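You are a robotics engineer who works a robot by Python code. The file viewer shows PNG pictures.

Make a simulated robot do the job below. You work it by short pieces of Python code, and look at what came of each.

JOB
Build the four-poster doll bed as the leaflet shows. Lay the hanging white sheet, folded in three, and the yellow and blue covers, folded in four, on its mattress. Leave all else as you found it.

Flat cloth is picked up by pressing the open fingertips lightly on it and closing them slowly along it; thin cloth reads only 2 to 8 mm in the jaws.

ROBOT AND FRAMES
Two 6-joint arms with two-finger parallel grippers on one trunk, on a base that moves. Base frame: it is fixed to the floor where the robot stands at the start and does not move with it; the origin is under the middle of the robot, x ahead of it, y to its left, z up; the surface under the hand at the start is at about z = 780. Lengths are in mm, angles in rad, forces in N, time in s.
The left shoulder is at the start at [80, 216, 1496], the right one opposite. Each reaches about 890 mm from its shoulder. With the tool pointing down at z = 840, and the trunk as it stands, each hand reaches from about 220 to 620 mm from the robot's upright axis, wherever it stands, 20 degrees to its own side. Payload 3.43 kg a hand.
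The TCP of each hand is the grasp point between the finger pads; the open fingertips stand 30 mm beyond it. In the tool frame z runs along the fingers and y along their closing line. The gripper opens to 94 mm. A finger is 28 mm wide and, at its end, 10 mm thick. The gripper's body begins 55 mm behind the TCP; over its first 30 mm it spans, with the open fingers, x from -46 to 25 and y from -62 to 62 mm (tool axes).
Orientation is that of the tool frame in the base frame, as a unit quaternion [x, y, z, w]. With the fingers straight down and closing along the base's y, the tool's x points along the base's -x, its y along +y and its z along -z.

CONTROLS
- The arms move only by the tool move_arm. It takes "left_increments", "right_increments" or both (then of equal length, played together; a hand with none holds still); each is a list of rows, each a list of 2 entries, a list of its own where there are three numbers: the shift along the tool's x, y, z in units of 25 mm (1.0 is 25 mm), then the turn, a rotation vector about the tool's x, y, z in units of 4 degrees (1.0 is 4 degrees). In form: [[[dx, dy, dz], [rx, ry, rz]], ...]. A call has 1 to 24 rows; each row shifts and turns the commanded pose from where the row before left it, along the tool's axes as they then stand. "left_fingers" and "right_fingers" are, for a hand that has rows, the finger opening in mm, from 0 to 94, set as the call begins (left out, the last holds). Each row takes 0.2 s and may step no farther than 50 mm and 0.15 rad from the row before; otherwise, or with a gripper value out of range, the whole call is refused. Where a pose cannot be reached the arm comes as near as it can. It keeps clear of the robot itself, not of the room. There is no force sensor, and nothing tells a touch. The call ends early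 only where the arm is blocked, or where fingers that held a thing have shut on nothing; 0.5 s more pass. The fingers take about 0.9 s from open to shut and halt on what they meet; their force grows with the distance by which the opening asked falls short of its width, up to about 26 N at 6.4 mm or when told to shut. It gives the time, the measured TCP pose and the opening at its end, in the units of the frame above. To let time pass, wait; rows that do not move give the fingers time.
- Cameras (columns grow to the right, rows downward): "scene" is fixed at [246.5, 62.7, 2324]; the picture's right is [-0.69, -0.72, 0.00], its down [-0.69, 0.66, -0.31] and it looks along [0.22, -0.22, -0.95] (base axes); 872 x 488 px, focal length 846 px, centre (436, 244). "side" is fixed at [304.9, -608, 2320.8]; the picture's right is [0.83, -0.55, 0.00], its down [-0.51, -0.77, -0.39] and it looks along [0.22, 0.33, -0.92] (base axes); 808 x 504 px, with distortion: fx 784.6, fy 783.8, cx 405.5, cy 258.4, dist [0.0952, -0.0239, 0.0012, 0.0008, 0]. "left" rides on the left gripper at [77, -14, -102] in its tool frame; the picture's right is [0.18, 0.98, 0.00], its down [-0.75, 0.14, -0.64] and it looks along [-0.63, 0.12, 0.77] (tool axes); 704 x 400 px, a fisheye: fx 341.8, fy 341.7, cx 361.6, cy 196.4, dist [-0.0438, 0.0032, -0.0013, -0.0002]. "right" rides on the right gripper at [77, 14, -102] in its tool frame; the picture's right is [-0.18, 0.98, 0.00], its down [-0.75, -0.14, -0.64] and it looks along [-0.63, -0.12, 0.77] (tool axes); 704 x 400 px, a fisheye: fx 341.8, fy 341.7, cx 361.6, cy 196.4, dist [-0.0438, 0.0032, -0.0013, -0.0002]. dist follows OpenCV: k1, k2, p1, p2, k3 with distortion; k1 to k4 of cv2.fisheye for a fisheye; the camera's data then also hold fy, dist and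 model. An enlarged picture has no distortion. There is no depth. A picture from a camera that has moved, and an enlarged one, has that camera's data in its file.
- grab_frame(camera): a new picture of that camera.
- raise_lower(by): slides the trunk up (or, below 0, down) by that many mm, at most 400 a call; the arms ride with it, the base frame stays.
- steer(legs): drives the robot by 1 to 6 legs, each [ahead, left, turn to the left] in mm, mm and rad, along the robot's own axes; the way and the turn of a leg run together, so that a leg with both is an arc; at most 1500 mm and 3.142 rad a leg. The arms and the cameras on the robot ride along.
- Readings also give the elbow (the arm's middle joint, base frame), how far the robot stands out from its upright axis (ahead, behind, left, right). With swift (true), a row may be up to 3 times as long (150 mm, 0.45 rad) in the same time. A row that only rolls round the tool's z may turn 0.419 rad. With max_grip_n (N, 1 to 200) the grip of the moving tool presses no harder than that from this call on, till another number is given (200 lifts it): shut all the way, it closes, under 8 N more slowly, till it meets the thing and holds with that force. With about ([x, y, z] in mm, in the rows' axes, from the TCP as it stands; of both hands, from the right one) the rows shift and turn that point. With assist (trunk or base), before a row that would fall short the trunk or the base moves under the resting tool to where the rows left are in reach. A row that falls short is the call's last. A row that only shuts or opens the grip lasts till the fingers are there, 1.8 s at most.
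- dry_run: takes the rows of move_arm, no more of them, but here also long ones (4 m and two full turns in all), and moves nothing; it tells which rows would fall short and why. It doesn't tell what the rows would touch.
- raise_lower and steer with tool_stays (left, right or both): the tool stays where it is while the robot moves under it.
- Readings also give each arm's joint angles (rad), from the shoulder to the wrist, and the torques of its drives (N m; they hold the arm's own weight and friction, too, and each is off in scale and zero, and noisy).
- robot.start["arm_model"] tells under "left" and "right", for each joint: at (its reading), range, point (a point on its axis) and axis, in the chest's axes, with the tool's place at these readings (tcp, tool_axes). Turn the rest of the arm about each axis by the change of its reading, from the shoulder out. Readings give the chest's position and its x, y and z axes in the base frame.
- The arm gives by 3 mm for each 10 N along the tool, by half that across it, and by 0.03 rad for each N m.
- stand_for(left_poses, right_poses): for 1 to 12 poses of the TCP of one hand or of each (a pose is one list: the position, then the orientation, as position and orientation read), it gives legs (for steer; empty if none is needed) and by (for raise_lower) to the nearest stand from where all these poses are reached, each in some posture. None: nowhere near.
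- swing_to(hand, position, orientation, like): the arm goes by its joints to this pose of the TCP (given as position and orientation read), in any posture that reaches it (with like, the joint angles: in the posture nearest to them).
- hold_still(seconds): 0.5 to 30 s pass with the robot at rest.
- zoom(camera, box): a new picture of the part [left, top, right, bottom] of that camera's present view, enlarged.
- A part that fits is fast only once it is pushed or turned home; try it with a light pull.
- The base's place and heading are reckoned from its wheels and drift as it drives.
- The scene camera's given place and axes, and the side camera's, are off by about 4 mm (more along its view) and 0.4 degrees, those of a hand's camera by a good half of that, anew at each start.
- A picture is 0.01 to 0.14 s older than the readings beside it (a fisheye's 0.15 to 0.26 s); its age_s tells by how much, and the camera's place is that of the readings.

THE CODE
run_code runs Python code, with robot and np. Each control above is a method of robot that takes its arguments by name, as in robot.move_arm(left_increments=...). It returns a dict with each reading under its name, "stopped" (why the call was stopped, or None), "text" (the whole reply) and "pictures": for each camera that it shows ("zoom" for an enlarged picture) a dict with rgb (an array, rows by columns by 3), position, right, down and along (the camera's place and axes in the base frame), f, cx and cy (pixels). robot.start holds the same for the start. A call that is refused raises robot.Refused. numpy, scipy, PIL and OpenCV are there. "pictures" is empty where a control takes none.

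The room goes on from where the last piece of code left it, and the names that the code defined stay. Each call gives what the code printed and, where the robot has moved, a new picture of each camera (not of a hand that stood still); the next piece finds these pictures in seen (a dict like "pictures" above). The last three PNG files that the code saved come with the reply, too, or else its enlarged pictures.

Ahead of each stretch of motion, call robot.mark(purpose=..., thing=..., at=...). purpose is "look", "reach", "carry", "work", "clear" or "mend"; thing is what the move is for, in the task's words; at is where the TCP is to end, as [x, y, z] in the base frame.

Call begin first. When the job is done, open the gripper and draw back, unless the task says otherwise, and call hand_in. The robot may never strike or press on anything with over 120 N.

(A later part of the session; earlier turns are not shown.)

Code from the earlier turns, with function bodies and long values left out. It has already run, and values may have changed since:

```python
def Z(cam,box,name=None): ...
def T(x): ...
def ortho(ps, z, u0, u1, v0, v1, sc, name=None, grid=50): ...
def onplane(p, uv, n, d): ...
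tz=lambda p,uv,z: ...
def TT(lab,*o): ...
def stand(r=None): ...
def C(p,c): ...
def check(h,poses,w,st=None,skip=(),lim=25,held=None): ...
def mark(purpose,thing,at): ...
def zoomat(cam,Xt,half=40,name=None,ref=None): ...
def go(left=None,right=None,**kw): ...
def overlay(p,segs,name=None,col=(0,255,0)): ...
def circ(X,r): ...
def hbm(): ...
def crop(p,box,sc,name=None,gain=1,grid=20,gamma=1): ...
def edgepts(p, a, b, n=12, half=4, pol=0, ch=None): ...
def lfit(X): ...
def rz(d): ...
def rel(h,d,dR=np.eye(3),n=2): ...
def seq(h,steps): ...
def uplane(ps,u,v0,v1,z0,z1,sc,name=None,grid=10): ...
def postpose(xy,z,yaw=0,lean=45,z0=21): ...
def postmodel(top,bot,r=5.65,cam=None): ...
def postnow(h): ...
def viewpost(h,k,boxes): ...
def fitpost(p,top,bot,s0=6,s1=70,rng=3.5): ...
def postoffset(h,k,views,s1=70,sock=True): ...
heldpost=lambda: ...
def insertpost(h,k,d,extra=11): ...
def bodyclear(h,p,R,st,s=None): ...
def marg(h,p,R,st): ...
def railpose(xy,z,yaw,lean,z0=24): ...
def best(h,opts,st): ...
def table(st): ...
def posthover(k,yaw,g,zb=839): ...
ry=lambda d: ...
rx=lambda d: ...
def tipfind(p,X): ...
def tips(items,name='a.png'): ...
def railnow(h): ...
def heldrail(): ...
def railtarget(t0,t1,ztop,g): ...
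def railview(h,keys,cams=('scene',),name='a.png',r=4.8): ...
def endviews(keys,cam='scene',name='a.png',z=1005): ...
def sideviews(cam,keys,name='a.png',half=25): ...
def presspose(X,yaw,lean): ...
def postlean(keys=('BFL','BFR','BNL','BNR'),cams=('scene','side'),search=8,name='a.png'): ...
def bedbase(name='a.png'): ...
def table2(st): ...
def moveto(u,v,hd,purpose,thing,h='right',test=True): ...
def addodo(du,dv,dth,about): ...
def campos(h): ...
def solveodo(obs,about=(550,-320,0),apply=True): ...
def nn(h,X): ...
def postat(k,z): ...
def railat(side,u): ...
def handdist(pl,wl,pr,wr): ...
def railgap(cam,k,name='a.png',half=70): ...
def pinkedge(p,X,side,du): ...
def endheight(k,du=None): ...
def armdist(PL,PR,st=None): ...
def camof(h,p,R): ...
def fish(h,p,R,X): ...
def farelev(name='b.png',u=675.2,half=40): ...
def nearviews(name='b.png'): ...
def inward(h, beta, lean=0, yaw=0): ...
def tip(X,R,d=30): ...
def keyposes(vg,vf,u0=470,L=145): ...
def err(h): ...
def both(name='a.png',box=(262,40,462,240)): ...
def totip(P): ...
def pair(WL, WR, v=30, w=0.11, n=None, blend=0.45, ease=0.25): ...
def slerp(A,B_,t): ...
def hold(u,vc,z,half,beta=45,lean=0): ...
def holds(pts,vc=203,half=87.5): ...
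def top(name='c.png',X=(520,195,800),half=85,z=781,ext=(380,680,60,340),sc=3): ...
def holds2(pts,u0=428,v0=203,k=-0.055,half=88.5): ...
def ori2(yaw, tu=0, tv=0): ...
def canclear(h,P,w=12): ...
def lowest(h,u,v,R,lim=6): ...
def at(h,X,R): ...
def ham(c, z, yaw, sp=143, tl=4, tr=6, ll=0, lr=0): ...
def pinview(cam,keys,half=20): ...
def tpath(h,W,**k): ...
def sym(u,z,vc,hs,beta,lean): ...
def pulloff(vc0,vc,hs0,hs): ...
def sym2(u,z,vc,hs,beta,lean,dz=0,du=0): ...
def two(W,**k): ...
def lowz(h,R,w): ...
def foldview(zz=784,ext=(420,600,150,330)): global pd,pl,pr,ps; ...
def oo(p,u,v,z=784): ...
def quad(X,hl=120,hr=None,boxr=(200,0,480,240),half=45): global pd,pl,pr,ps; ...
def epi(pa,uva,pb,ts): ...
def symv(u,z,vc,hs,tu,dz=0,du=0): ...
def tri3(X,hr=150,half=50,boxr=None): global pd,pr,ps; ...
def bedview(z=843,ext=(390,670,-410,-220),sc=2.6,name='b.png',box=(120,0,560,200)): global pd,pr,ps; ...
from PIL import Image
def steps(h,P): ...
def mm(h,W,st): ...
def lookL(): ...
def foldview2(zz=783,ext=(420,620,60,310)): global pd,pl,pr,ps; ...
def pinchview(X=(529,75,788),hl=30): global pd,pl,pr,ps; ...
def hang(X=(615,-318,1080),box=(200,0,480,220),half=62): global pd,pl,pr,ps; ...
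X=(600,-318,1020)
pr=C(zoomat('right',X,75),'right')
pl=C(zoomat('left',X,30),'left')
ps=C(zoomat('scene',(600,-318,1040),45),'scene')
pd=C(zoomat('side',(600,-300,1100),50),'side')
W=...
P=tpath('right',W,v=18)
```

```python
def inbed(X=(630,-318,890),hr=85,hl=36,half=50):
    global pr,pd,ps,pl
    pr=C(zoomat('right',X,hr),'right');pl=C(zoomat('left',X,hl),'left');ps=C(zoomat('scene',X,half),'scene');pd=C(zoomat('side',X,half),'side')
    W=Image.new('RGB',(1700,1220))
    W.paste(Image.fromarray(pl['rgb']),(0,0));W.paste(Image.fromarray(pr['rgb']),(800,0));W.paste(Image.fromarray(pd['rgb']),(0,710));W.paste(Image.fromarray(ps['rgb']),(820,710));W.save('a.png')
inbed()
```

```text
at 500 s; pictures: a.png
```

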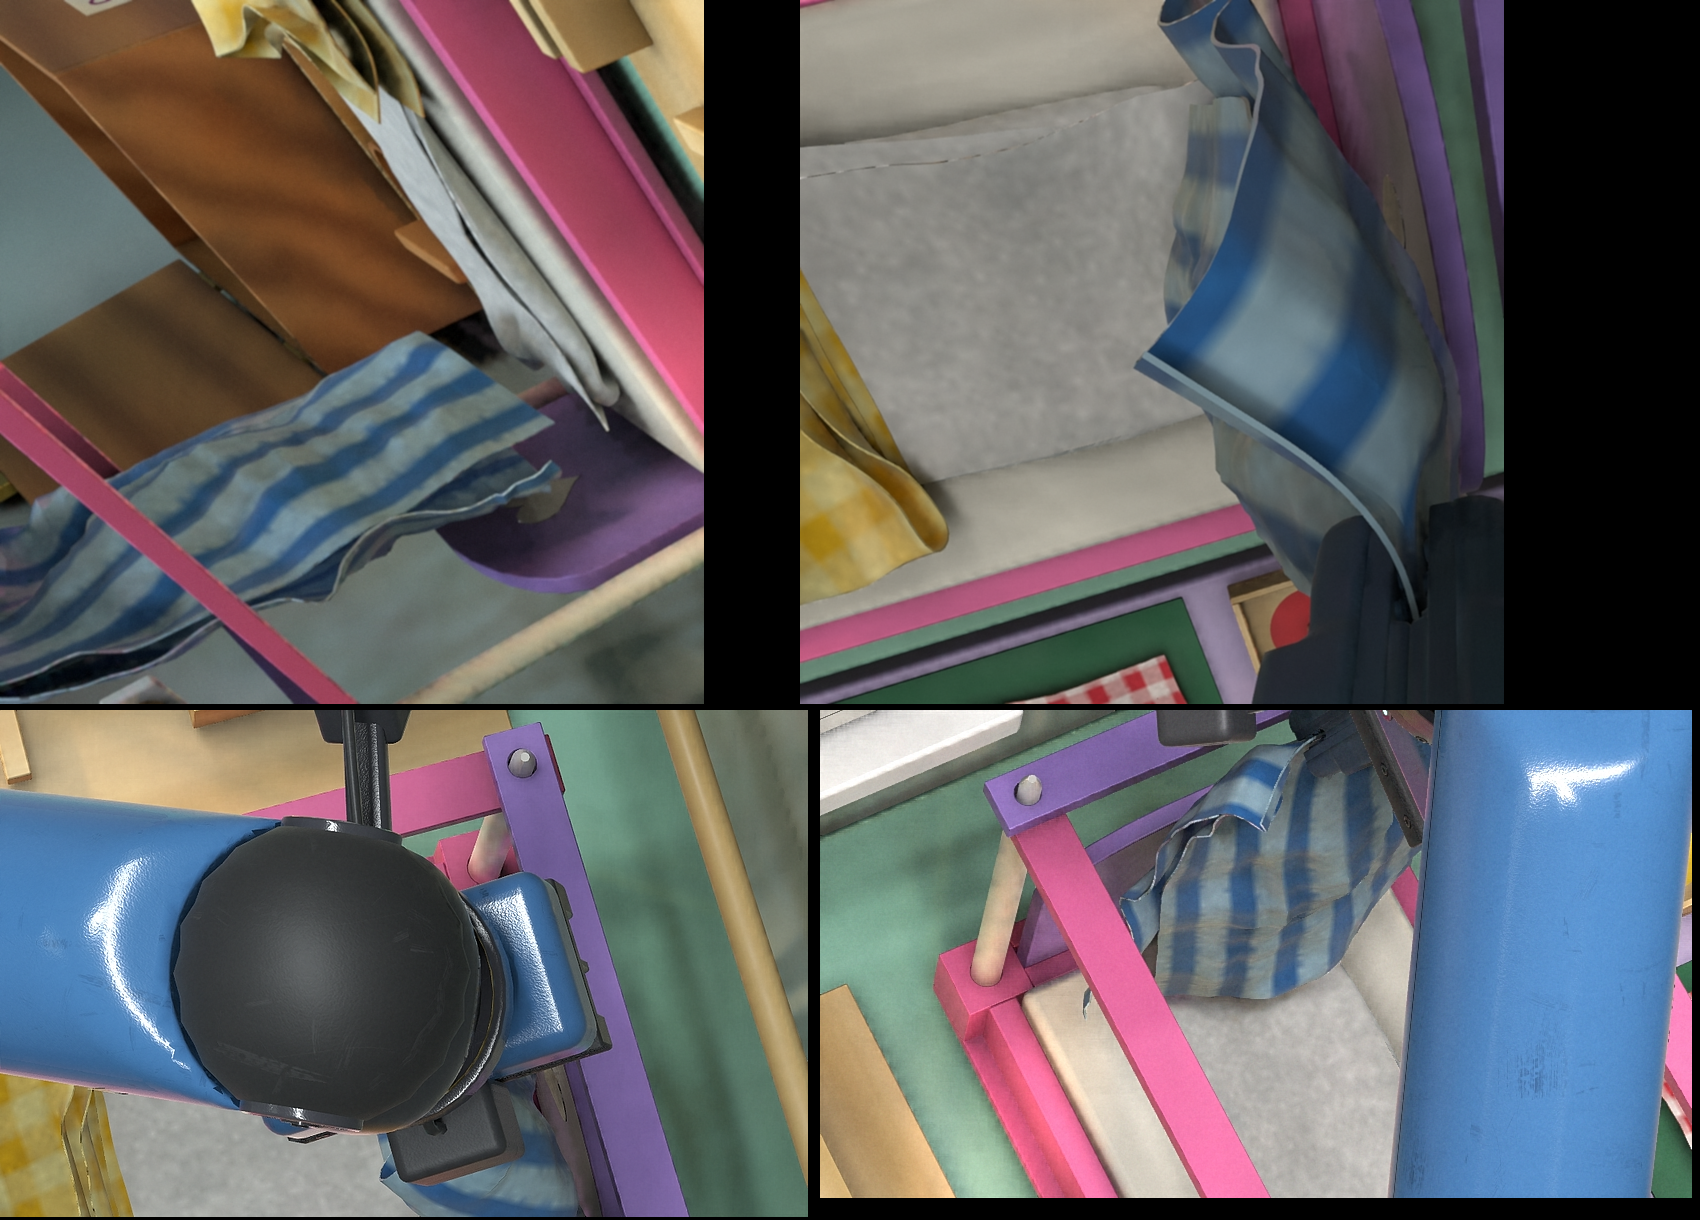

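```python
TT('bottom hem',(pl,(555,422)),(pr,(390,103)));TT('top hem',(pl,(556,468)),(ps,(265,308)));TT('apex',(pl,(418,330)),(ps,(455,288)))
W=[((652,-323,1052),ori2(-90,16,0)),((628,-322,1033),ori2(-90,14,0)),((586,-321,991),ori2(-90,10,0))]
P=tpath('right',W,v=11,blend=0.3)
print(len(P),[float(round(marg('right',*p,stand()),2)) for p in P]);check('right',P,3,skip=('cloths',),lim=40);print([round(canclear('right',p)) for p in P])
print([totip(p)[0][[0,2]].round().tolist() for p in P])
mark('work','blue cover',P[-1][0])
r=go(None,P)
inbed((610,-318,865))
```

```text
bottom hem [ 642.68 -280.93  861.14] [ 1.2  1.4 -1.8  1.6]
top hem [ 640.3  -250.47  875.74] [-3.2 -4.7 -3.6 -3.2]
apex [ 613.74 -321.02  874.31] [5.4 7.7 5.3 5.3]
12 [0.14, 0.16, 0.16, 0.15, 0.15, 0.14, 0.14, 0.14, 0.14, 0.14, 0.14, 0.14]
right rows 12 joint margin 0.14 {'cam/shelf': (27.9, 2)}
[62, 57, 51, 48, 47, 47, 50, 54, 58, 58, 58, 58]
[[645.0, 1058.0], [650.0, 1054.0], [646.0, 1047.0], [637.0, 1040.0], [629.0, 1034.0], [622.0, 1027.0], [614.0, 1019.0], [607.0, 1012.0], [599.0, 1004.0], [593.0, 998.0], [588.0, 993.0], [586.0, 991.0]]
left [443.09 330.1  904.4 ] err [-0.44 -0.25  0.4 ] [-0.11 -0.01 -0.01] w 13.9 tq [-0.8, 3.95, -0.17, 8.48, 0.74, 0.22, 0.04]
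right [ 581.84 -321.59 1020.  ] err [ 1.04 -0.59 -0.54] [ 0.32 -0.14  0.19] w 2.7 tq [0.83, 17.7, -0.64, 7.93, 0.38, 0.16, 0.16]
t 503.1 stopped None stand [  40.81  134.49    0.   1432.6 ]
at 503 s; pictures: scene, right, side, a.png
```

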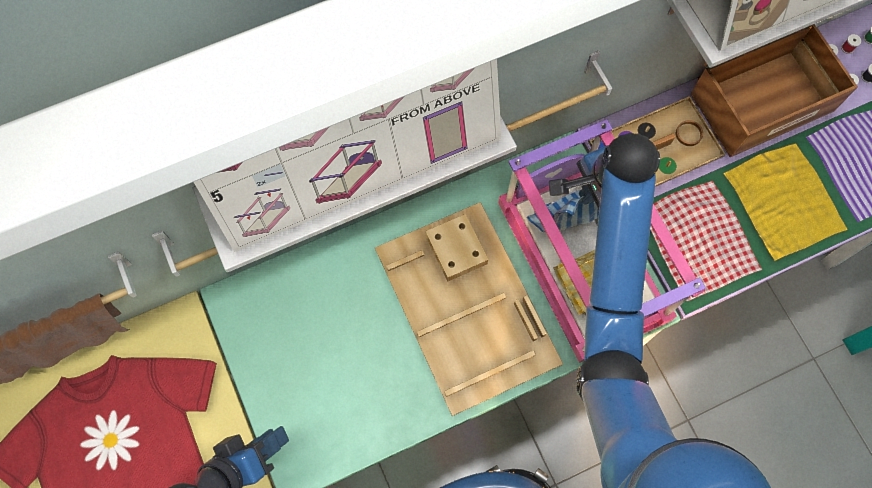

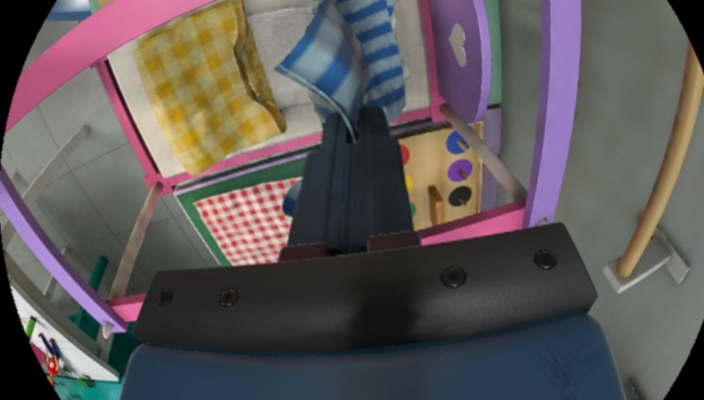

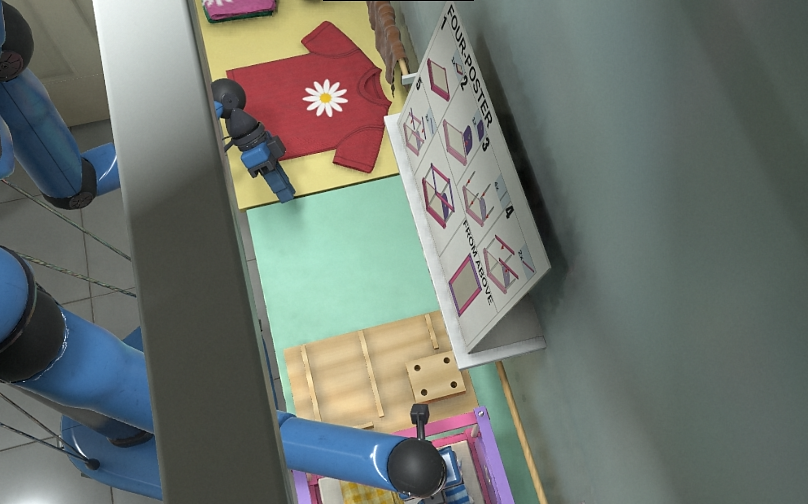

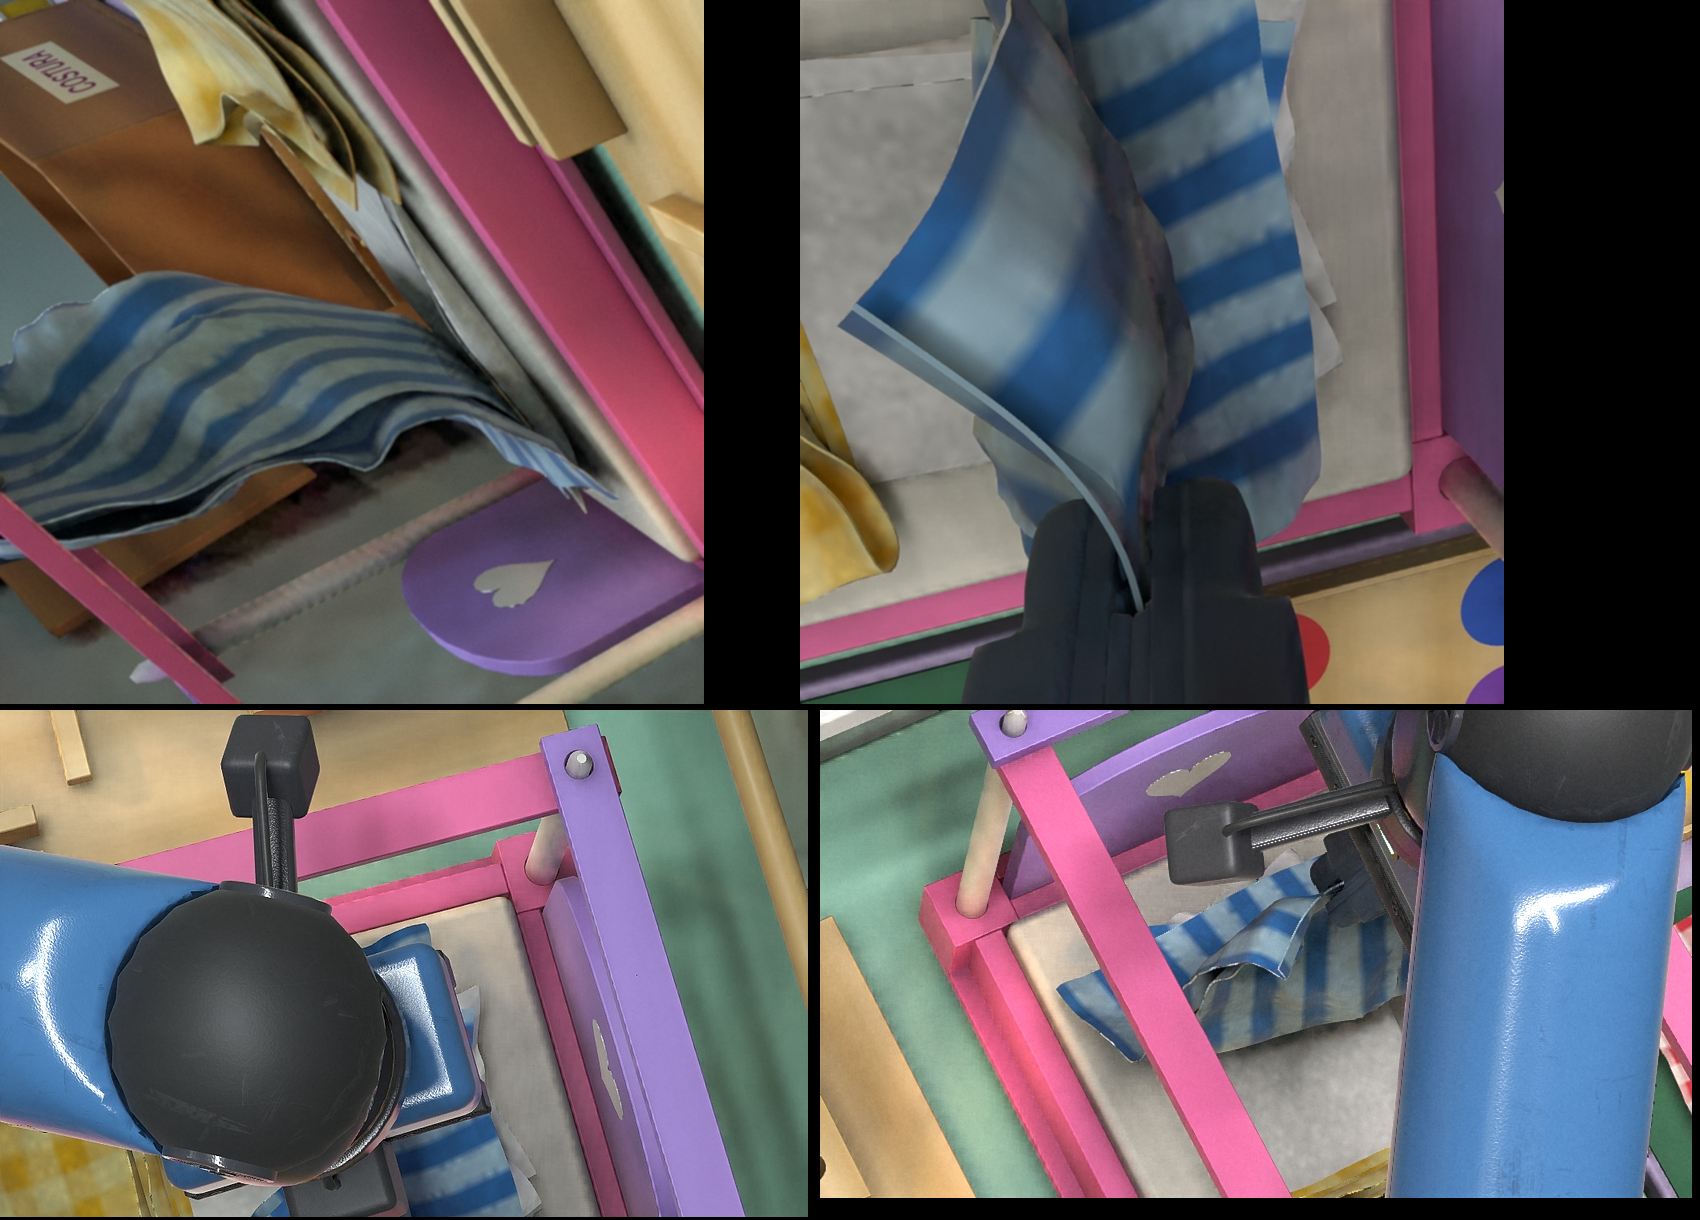

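```python
TT('top hem',(pl,(617,498)),(ps,(236,278)),(pd,(428,215)))
print('bottom hem',tz(pr,(495,22),850),tz(pr,(172,18),860))
print('end',tz(pr,(470,100),853),tz(pr,(500,250),853),tz(pr,(520,470),850),tz(pr,(470,540),850))
pr=C(Z('right',(250,0,450,130)),'right')
o=ortho([pr],850,520,690,-420,-210,4.5,None,10)
W=Image.new('RGB',(1700,800));W.paste(Image.fromarray(pr['rgb']),(0,0));W.paste(Image.fromarray(o),(720,0));W.save('a.png')
```

```text
top hem [ 638.77 -249.8   837.44] [-0.1 -1.4  0.2 -1.9 -0.8 -1.2]
bottom hem [[ 648.04 -283.97  850.  ]] [[ 585.36 -269.84  860.  ]]
end [[ 640.59 -295.79  853.  ]] [[ 643.54 -325.62  853.  ]] [[ 643.52 -378.88  850.  ]] [[ 628.54 -394.41  850.  ]]
at 503 s; pictures: a.png
```

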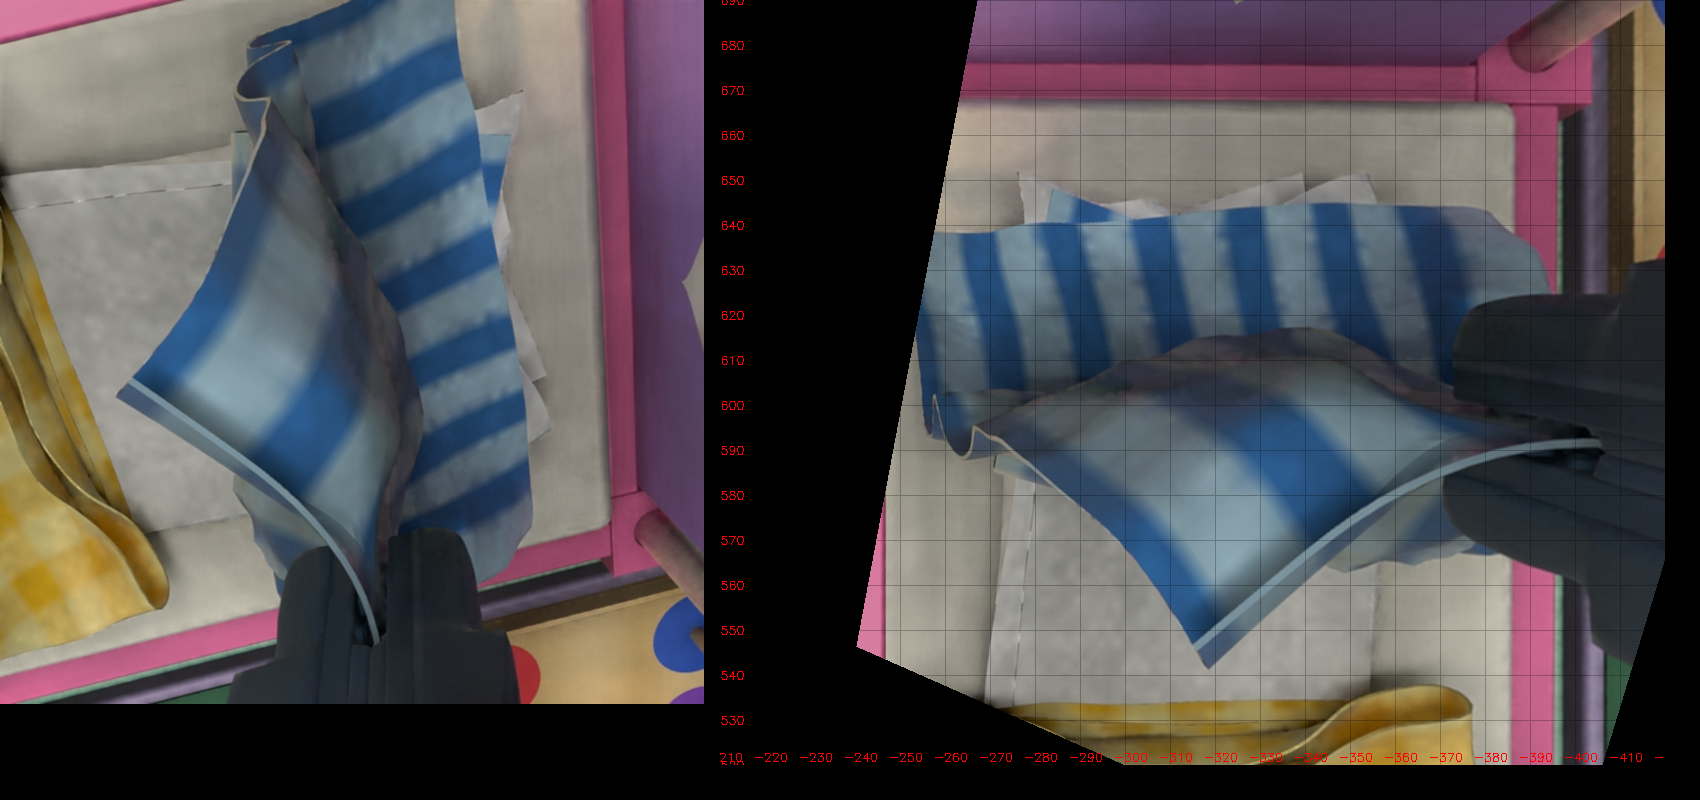

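```python
a=C(zoomat('left',(500,-262,845),17),'left');b=C(zoomat('right',(510,-285,845),55),'right');c=C(zoomat('scene',(490,-275,845),26),'scene');d=C(zoomat('side',(490,-275,845),26),'side')
W=Image.new('RGB',(1700,1220))
W.paste(Image.fromarray(a['rgb']),(0,0));W.paste(Image.fromarray(b['rgb']),(800,0));W.paste(Image.fromarray(d['rgb']),(0,710));W.paste(Image.fromarray(c['rgb']),(820,710));W.save('a.png')
e=C(zoomat('left',(600,-275,870),24),'left');f=C(zoomat('scene',(610,-285,850),26),'scene')
W=Image.new('RGB',(1600,710));W.paste(Image.fromarray(e['rgb']),(0,0));W.paste(Image.fromarray(f['rgb']),(720,0));W.save('b.png')
```

```text
at 503 s; pictures: a.png, b.png
```

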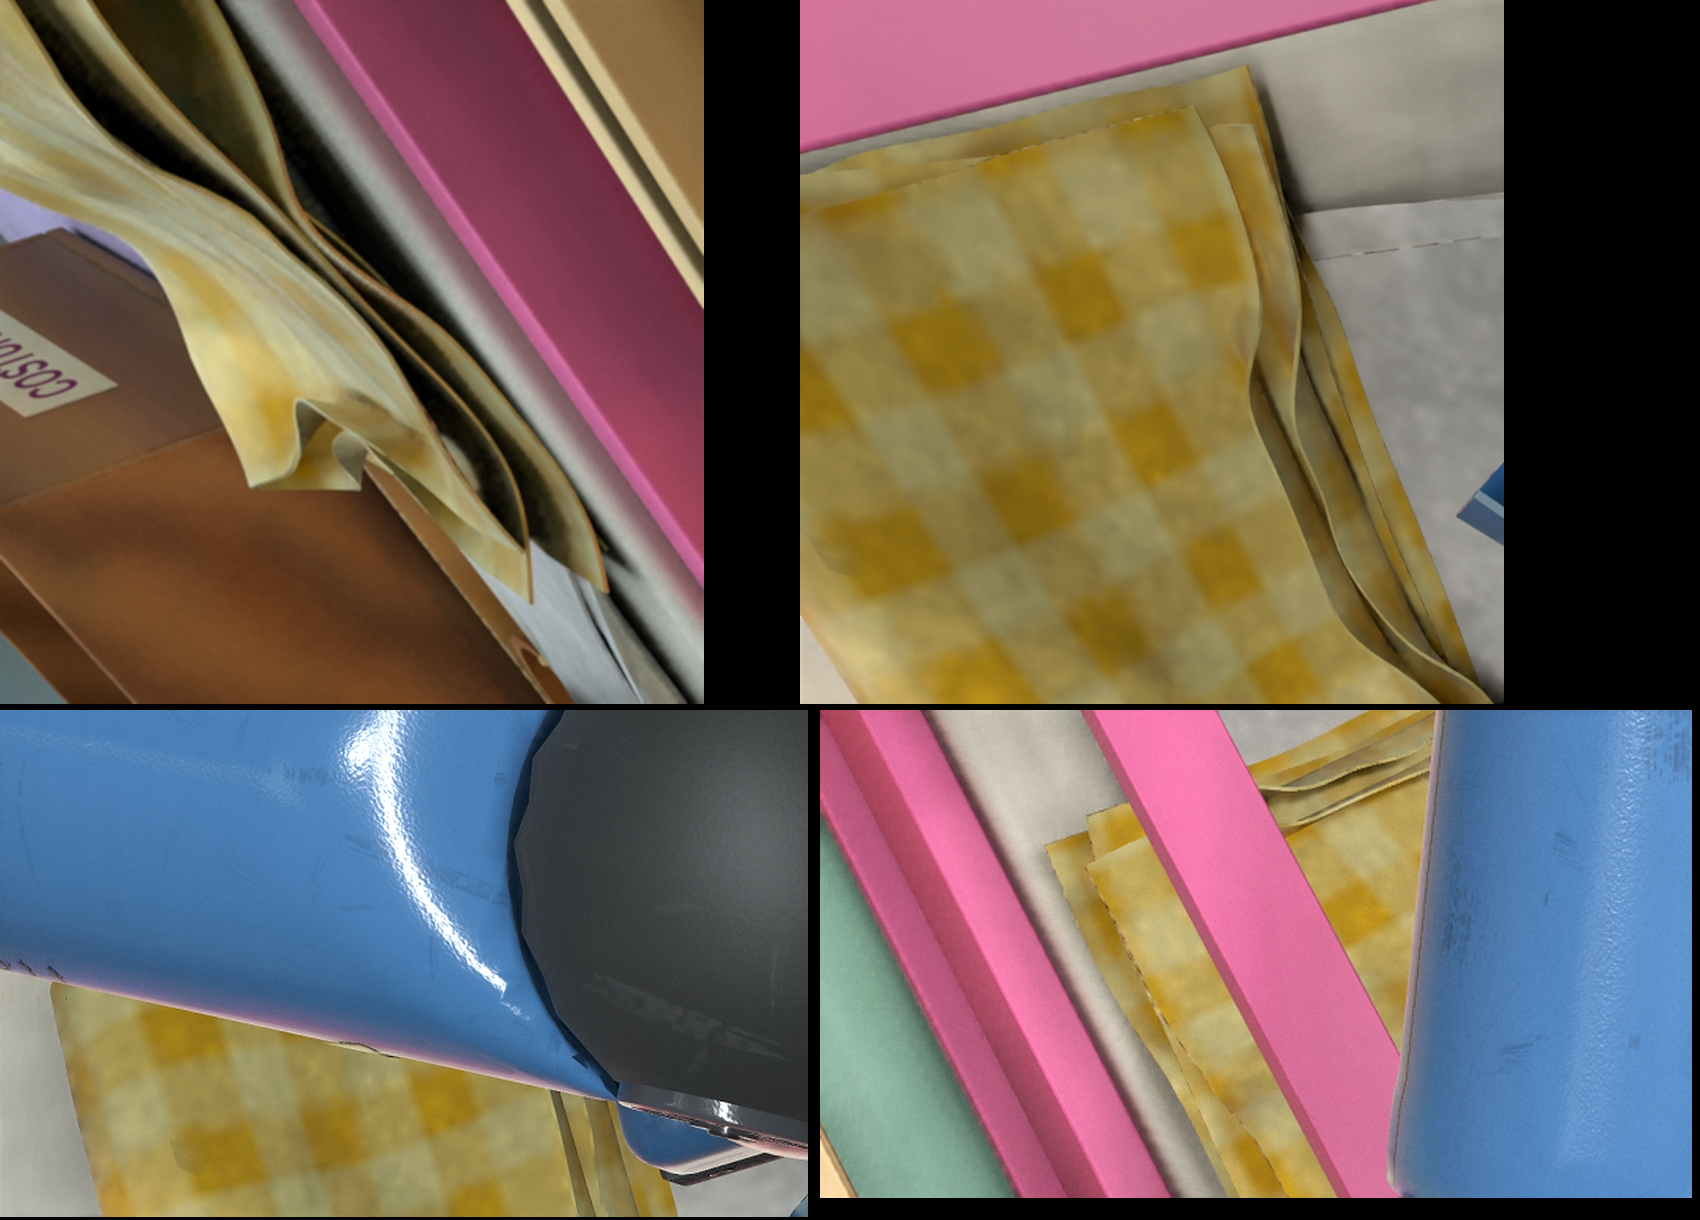

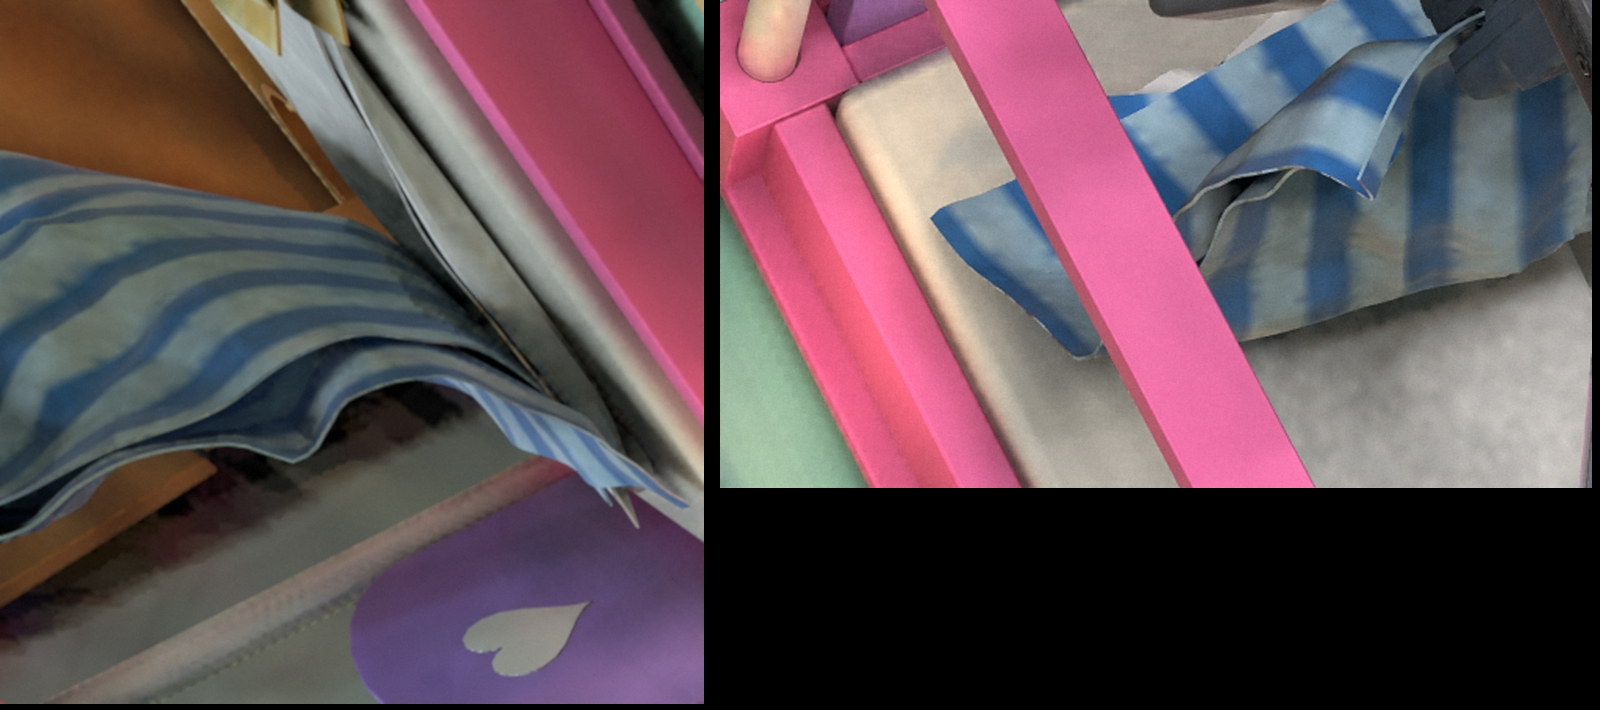

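```python
TT('L2',(a,(608,592)),(b,(447,65)),(c,(225,137)))
TT('L3',(a,(531,602)),(b,(455,125)),(c,(266,106)))
TT('L4',(a,(526,553)),(b,(393,106)),(c,(266,158)))
for u in(526,529,532): print('L1',onplane(a,(608,550),[1,0,0],u))
print(tz(b,(505,245),843))
TT('blue L1',(e,(610,503)),(pr,(510,135)))
```

```text
L2 [ 531.02 -249.21  837.84] [ 1.8 -2.5 -8.2  3.8 -4.5 -7.4]
L3 [ 530.71 -256.5   848.99] [ 3.3 -0.7 -8.8  4.  -3.6 -6.5]
L4 [ 522.31 -252.53  845.11] [ 0.8 -3.6 -6.9  3.7 -4.8 -6.9]
L1 [[ 526.   -250.39  833.59]]
L1 [[ 529.   -260.6   831.59]]
L1 [[ 532.   -270.81  829.58]]
[[ 531.86 -273.42  843.  ]]
blue L1 [ 647.92 -284.75  846.85] [ 2.4  3.9 -3.7  2.7]
at 503 s; pictures: none, as the robot has not moved
```

```python
W=[((612,-319,1020),ori2(-90,13,1)),((638,-313,1045),ori2(-90,15,4)),((652,-309,1053),ori2(-90,16,6))]
P=tpath('right',W,v=14)
print(len(P),[float(round(marg('right',*p,stand()),2)) for p in P]);check('right',P,3,skip=('cloths',),lim=40);print([round(canclear('right',p)) for p in P])
mark('mend','blue cover',P[-1][0])
r=go(None,P)
```

```text
9 [0.14, 0.14, 0.14, 0.13, 0.13, 0.12, 0.12, 0.13, 0.13]
right rows 9 joint margin 0.12 {'cam/shelf': (30.5, 7)}
[58, 59, 57, 51, 49, 49, 51, 53, 54]
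left [443.06 330.2  904.4 ] err [-0.47 -0.16  0.4 ] [-0.11 -0.01 -0.01] w 13.9 tq [-1.01, 4.12, -0.24, 8.26, 0.72, 0.23, 0.02]
right [ 645.16 -311.97 1081.2 ] err [ 1.43  0.05 -0.48] [0.25 0.01 0.14] w 2.7 tq [1.41, 20.97, -0.77, 7.78, 0.67, 0.04, 0.23]
t 505.4 stopped None stand [  40.77  134.58    0.   1432.6 ]
at 505 s; pictures: scene, right, side
```

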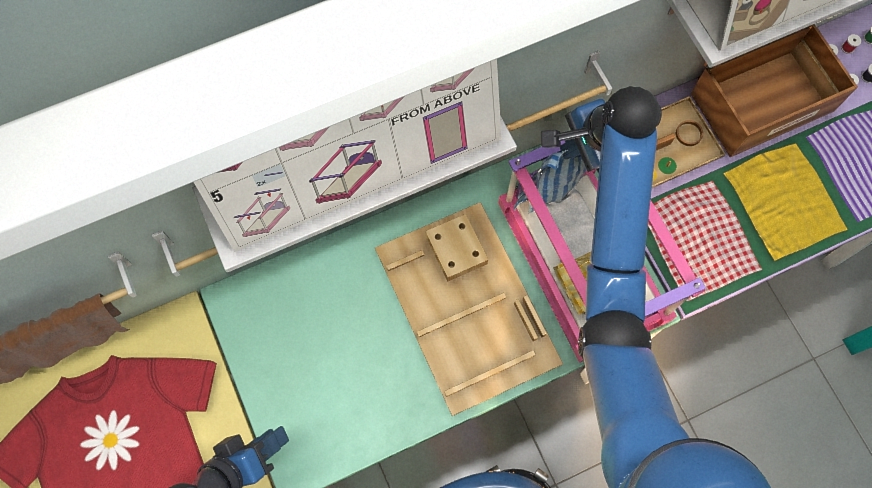

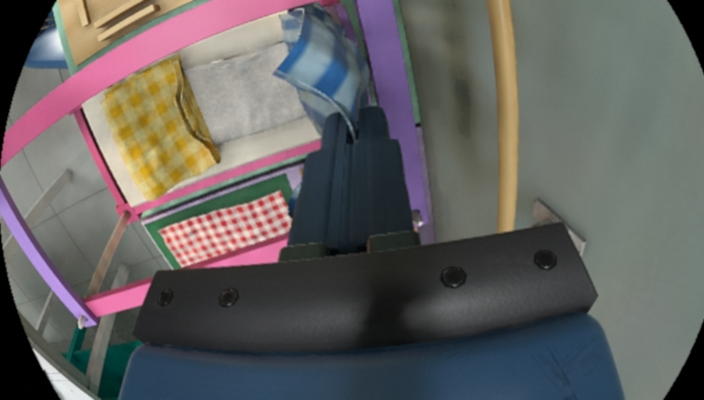

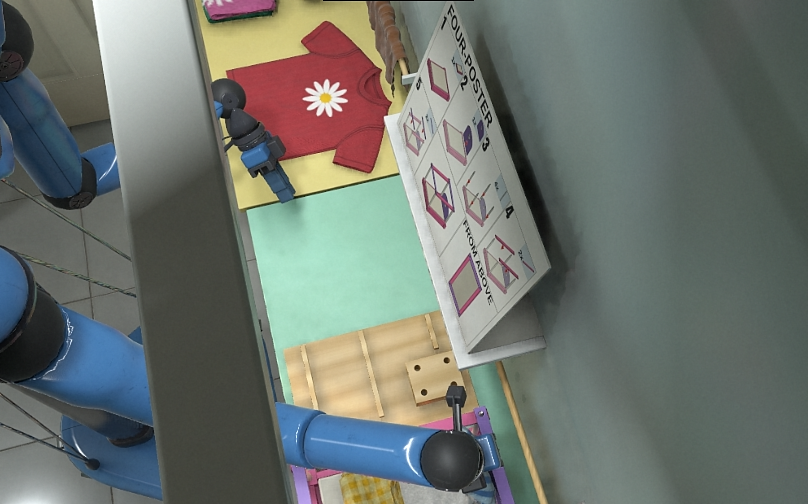

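```python
inbed((635,-295,865),hr=80,hl=26,half=36)
```

```text
at 506 s; pictures: a.png
```

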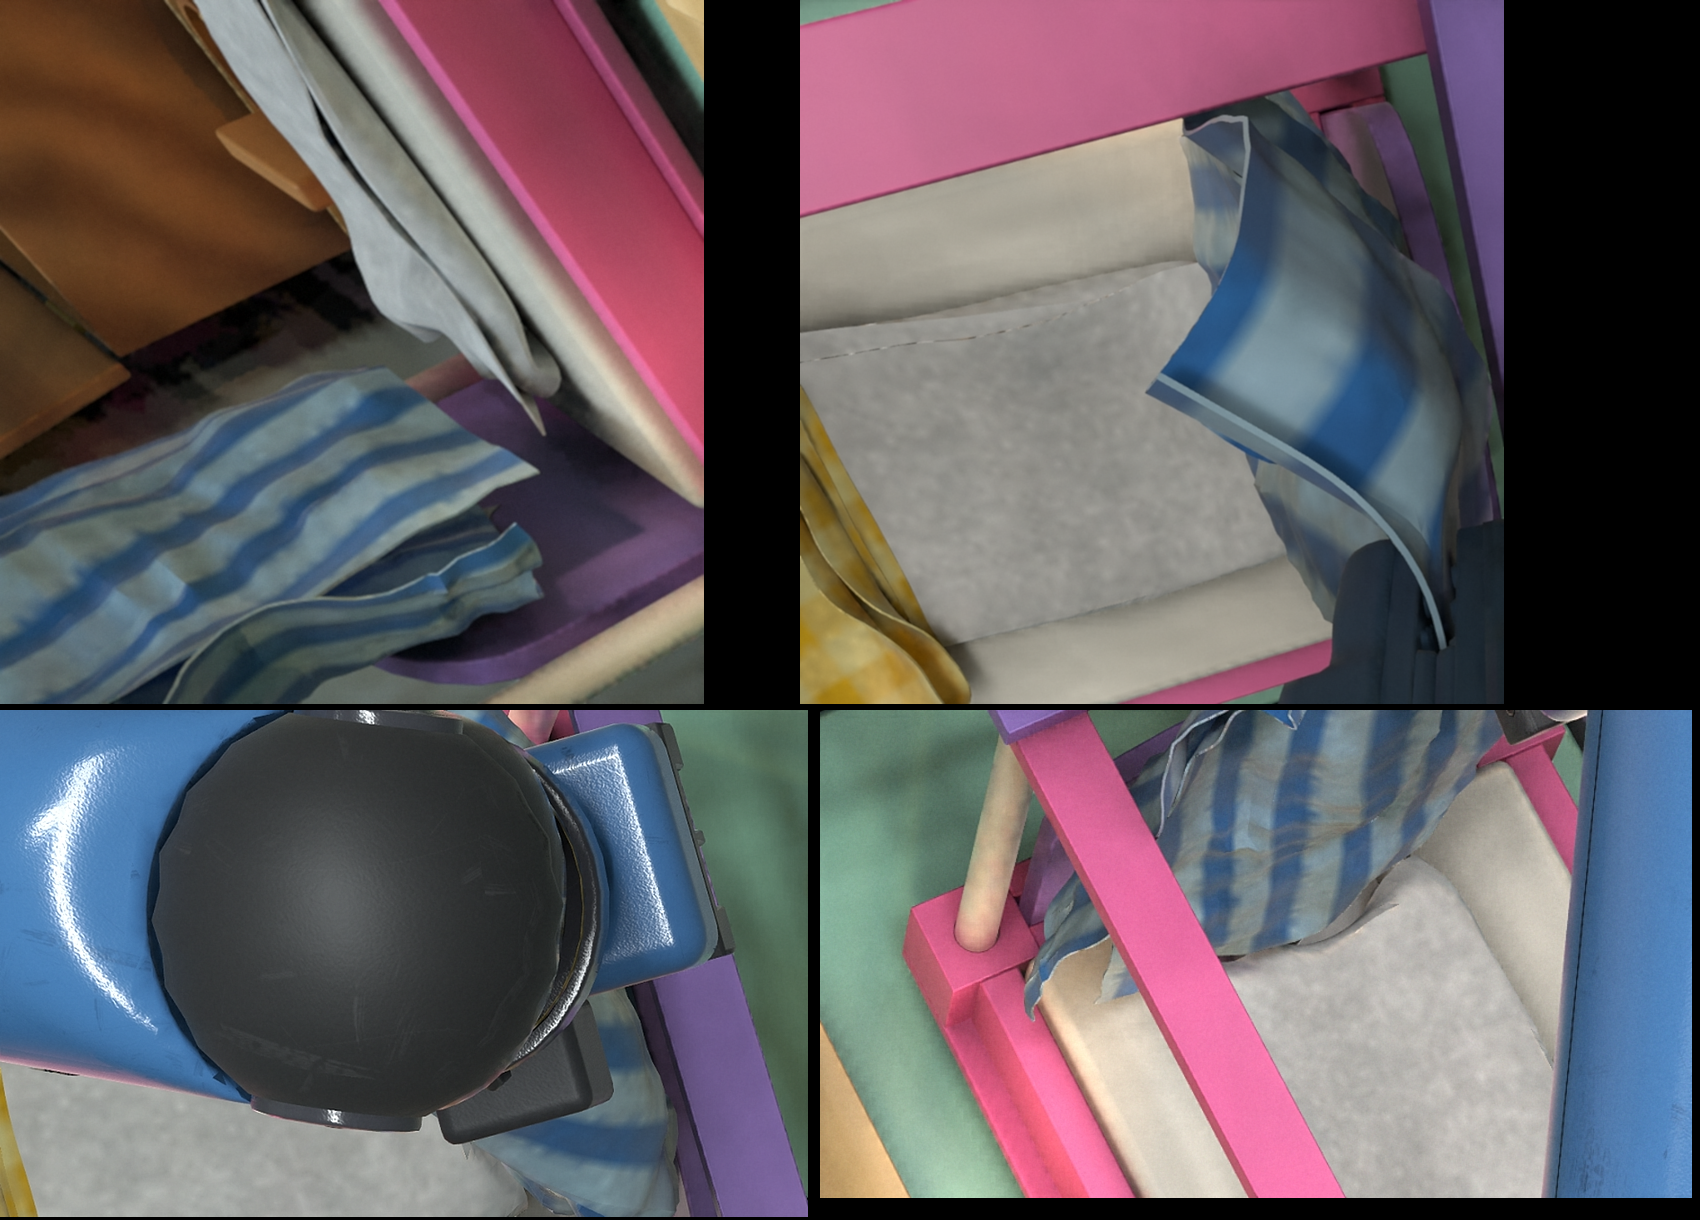

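```python
TT('bottom hem',(pl,(540,472)),(ps,(275,293)));TT('top hem',(pl,(516,523)),(ps,(214,310)));TT('apex',(pl,(387,368)),(ps,(440,245)));TT('apex',(pl,(387,368)),(ps,(490,228)))
TT('sheet corner',(pl,(545,435)),(pr,(398,262)))
```

```text
bottom hem [ 644.92 -249.99  857.95] [-2.7 -4.1 -2.9 -2.5]
top hem [ 642.58 -228.77  873.37] [-2.  -3.  -2.1 -1.8]
apex [ 633.07 -296.58  865.19] [ 7.1 10.6  7.   6.7]
apex [ 635.66 -310.93  862.89] [-1.8 -2.7 -1.8 -1.7]
sheet corner [ 645.56 -275.67  847.6 ] [-16.1 -18.4  14.  -13.6]
at 506 s; pictures: none, as the robot has not moved
```

```python
W=[((640,-314,1034),ori2(-90,15,5)),((624,-329,1019),ori2(-90,13,1)),((606,-341,1004),ori2(-90,11,-1))]
P=tpath('right',W,v=10,blend=0.4)
print(len(P),[float(round(marg('right',*p,stand()),2)) for p in P]);check('right',P,3,skip=('cloths',),lim=40);print([round(canclear('right',p)) for p in P])
mark('mend','blue cover',P[-1][0])
r=go(None,P)
inbed((625,-305,855),hr=85,hl=26,half=36)
```

```text
10 [0.13, 0.14, 0.15, 0.15, 0.16, 0.16, 0.17, 0.17, 0.17, 0.17]
right rows 10 joint margin 0.13 {'cam/shelf': (30.3, 0), 'finger/railR': (38.8, 9)}
[52, 48, 42, 39, 39, 41, 44, 44, 40, 39]
left [443.22 330.04 904.4 ] err [-0.32 -0.32  0.4 ] [0. 0. 0.] w 13.9 tq [-0.79, 4.31, -0.2, 8.22, 0.7, 0.24, 0.02]
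right [ 601.13 -340.76 1032.4 ] err [ 0.85 -0.27 -1.04] [ 0.04  0.24 -0.03] w 2.7 tq [0.38, 18.89, -0.77, 8.63, 0.27, 0.14, 0.21]
t 508.5 stopped None stand [  40.87  134.3     0.   1432.6 ]
at 509 s; pictures: scene, right, side, a.png
```

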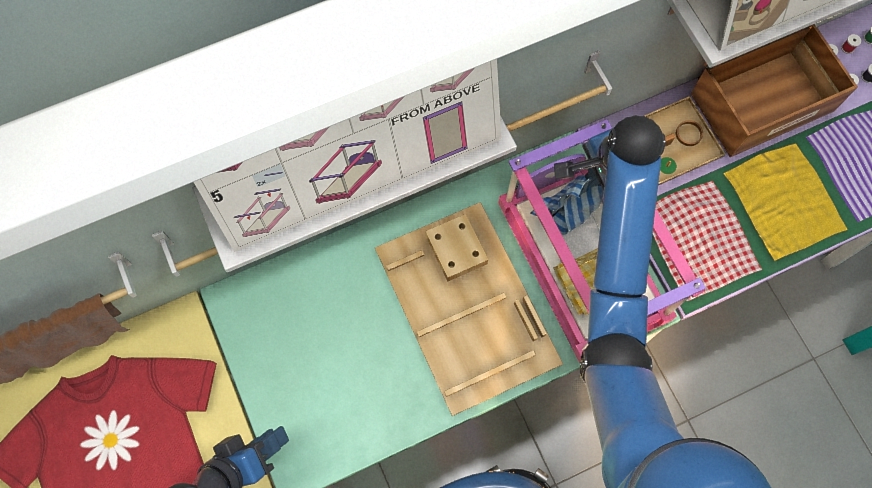

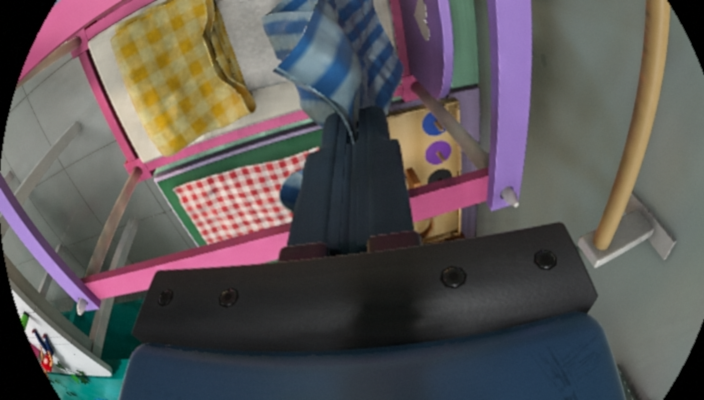

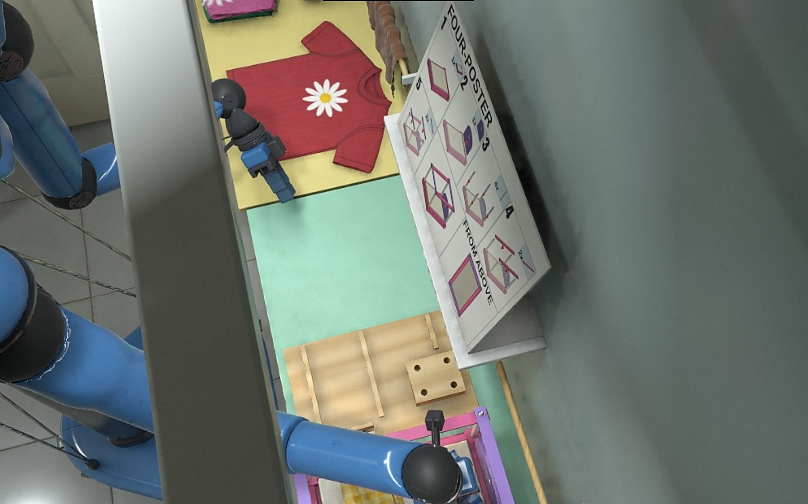

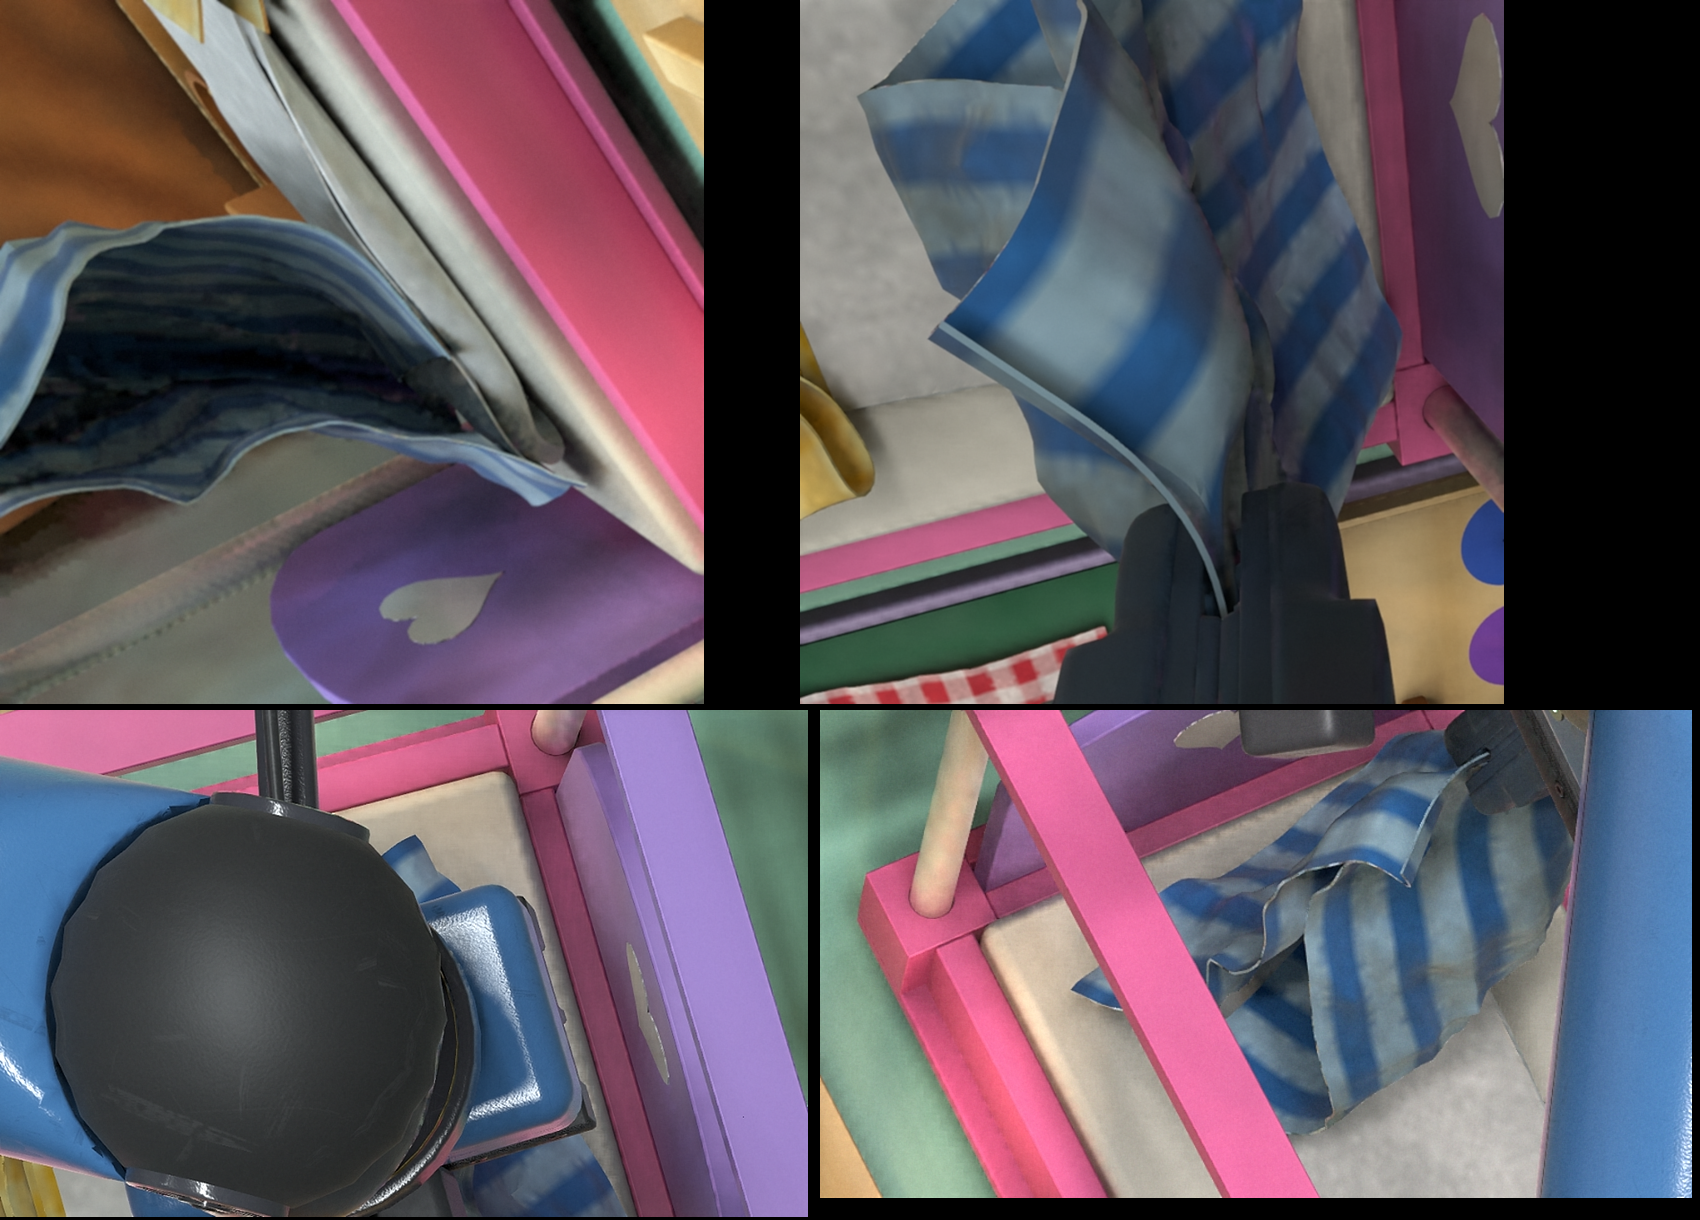

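```python
TT('top hem',(pl,(587,487)),(ps,(251,280)),(pd,(413,126)))
for z in(835,840,845,850): print(z,tz(pl,(452,357),z))
TT('bulge',(pr,(60,95)),(ps,(512,410)))
print('spine',tz(pr,(600,340),855))
prr=C(Z('right',(220,0,420,110)),'right');pll=C(zoomat('left',(600,-285,880),34),'left');pss=C(zoomat('scene',(610,-300,870),48),'scene')
W=Image.new('RGB',(1700,1220))
W.paste(Image.fromarray(pll['rgb']),(0,0));W.paste(Image.fromarray(prr['rgb']),(800,0));W.paste(Image.fromarray(pss['rgb']),(820,710));W.save('a.png')
```

```text
top hem [ 642.1  -257.55  839.46] [-3.2 -5.3 -1.3 -1.5  2.2 -2.2]
835 [[ 632.94 -328.26  835.  ]]
840 [[ 621.03 -299.36  840.  ]]
845 [[ 609.11 -270.45  845.  ]]
850 [[ 597.2  -241.55  850.  ]]
bulge [ 567.83 -293.75  879.94] [ 0.1 -1.2  0.7 -0. ]
spine [[ 669.14 -371.9   855.  ]]
at 509 s; pictures: a.png
```

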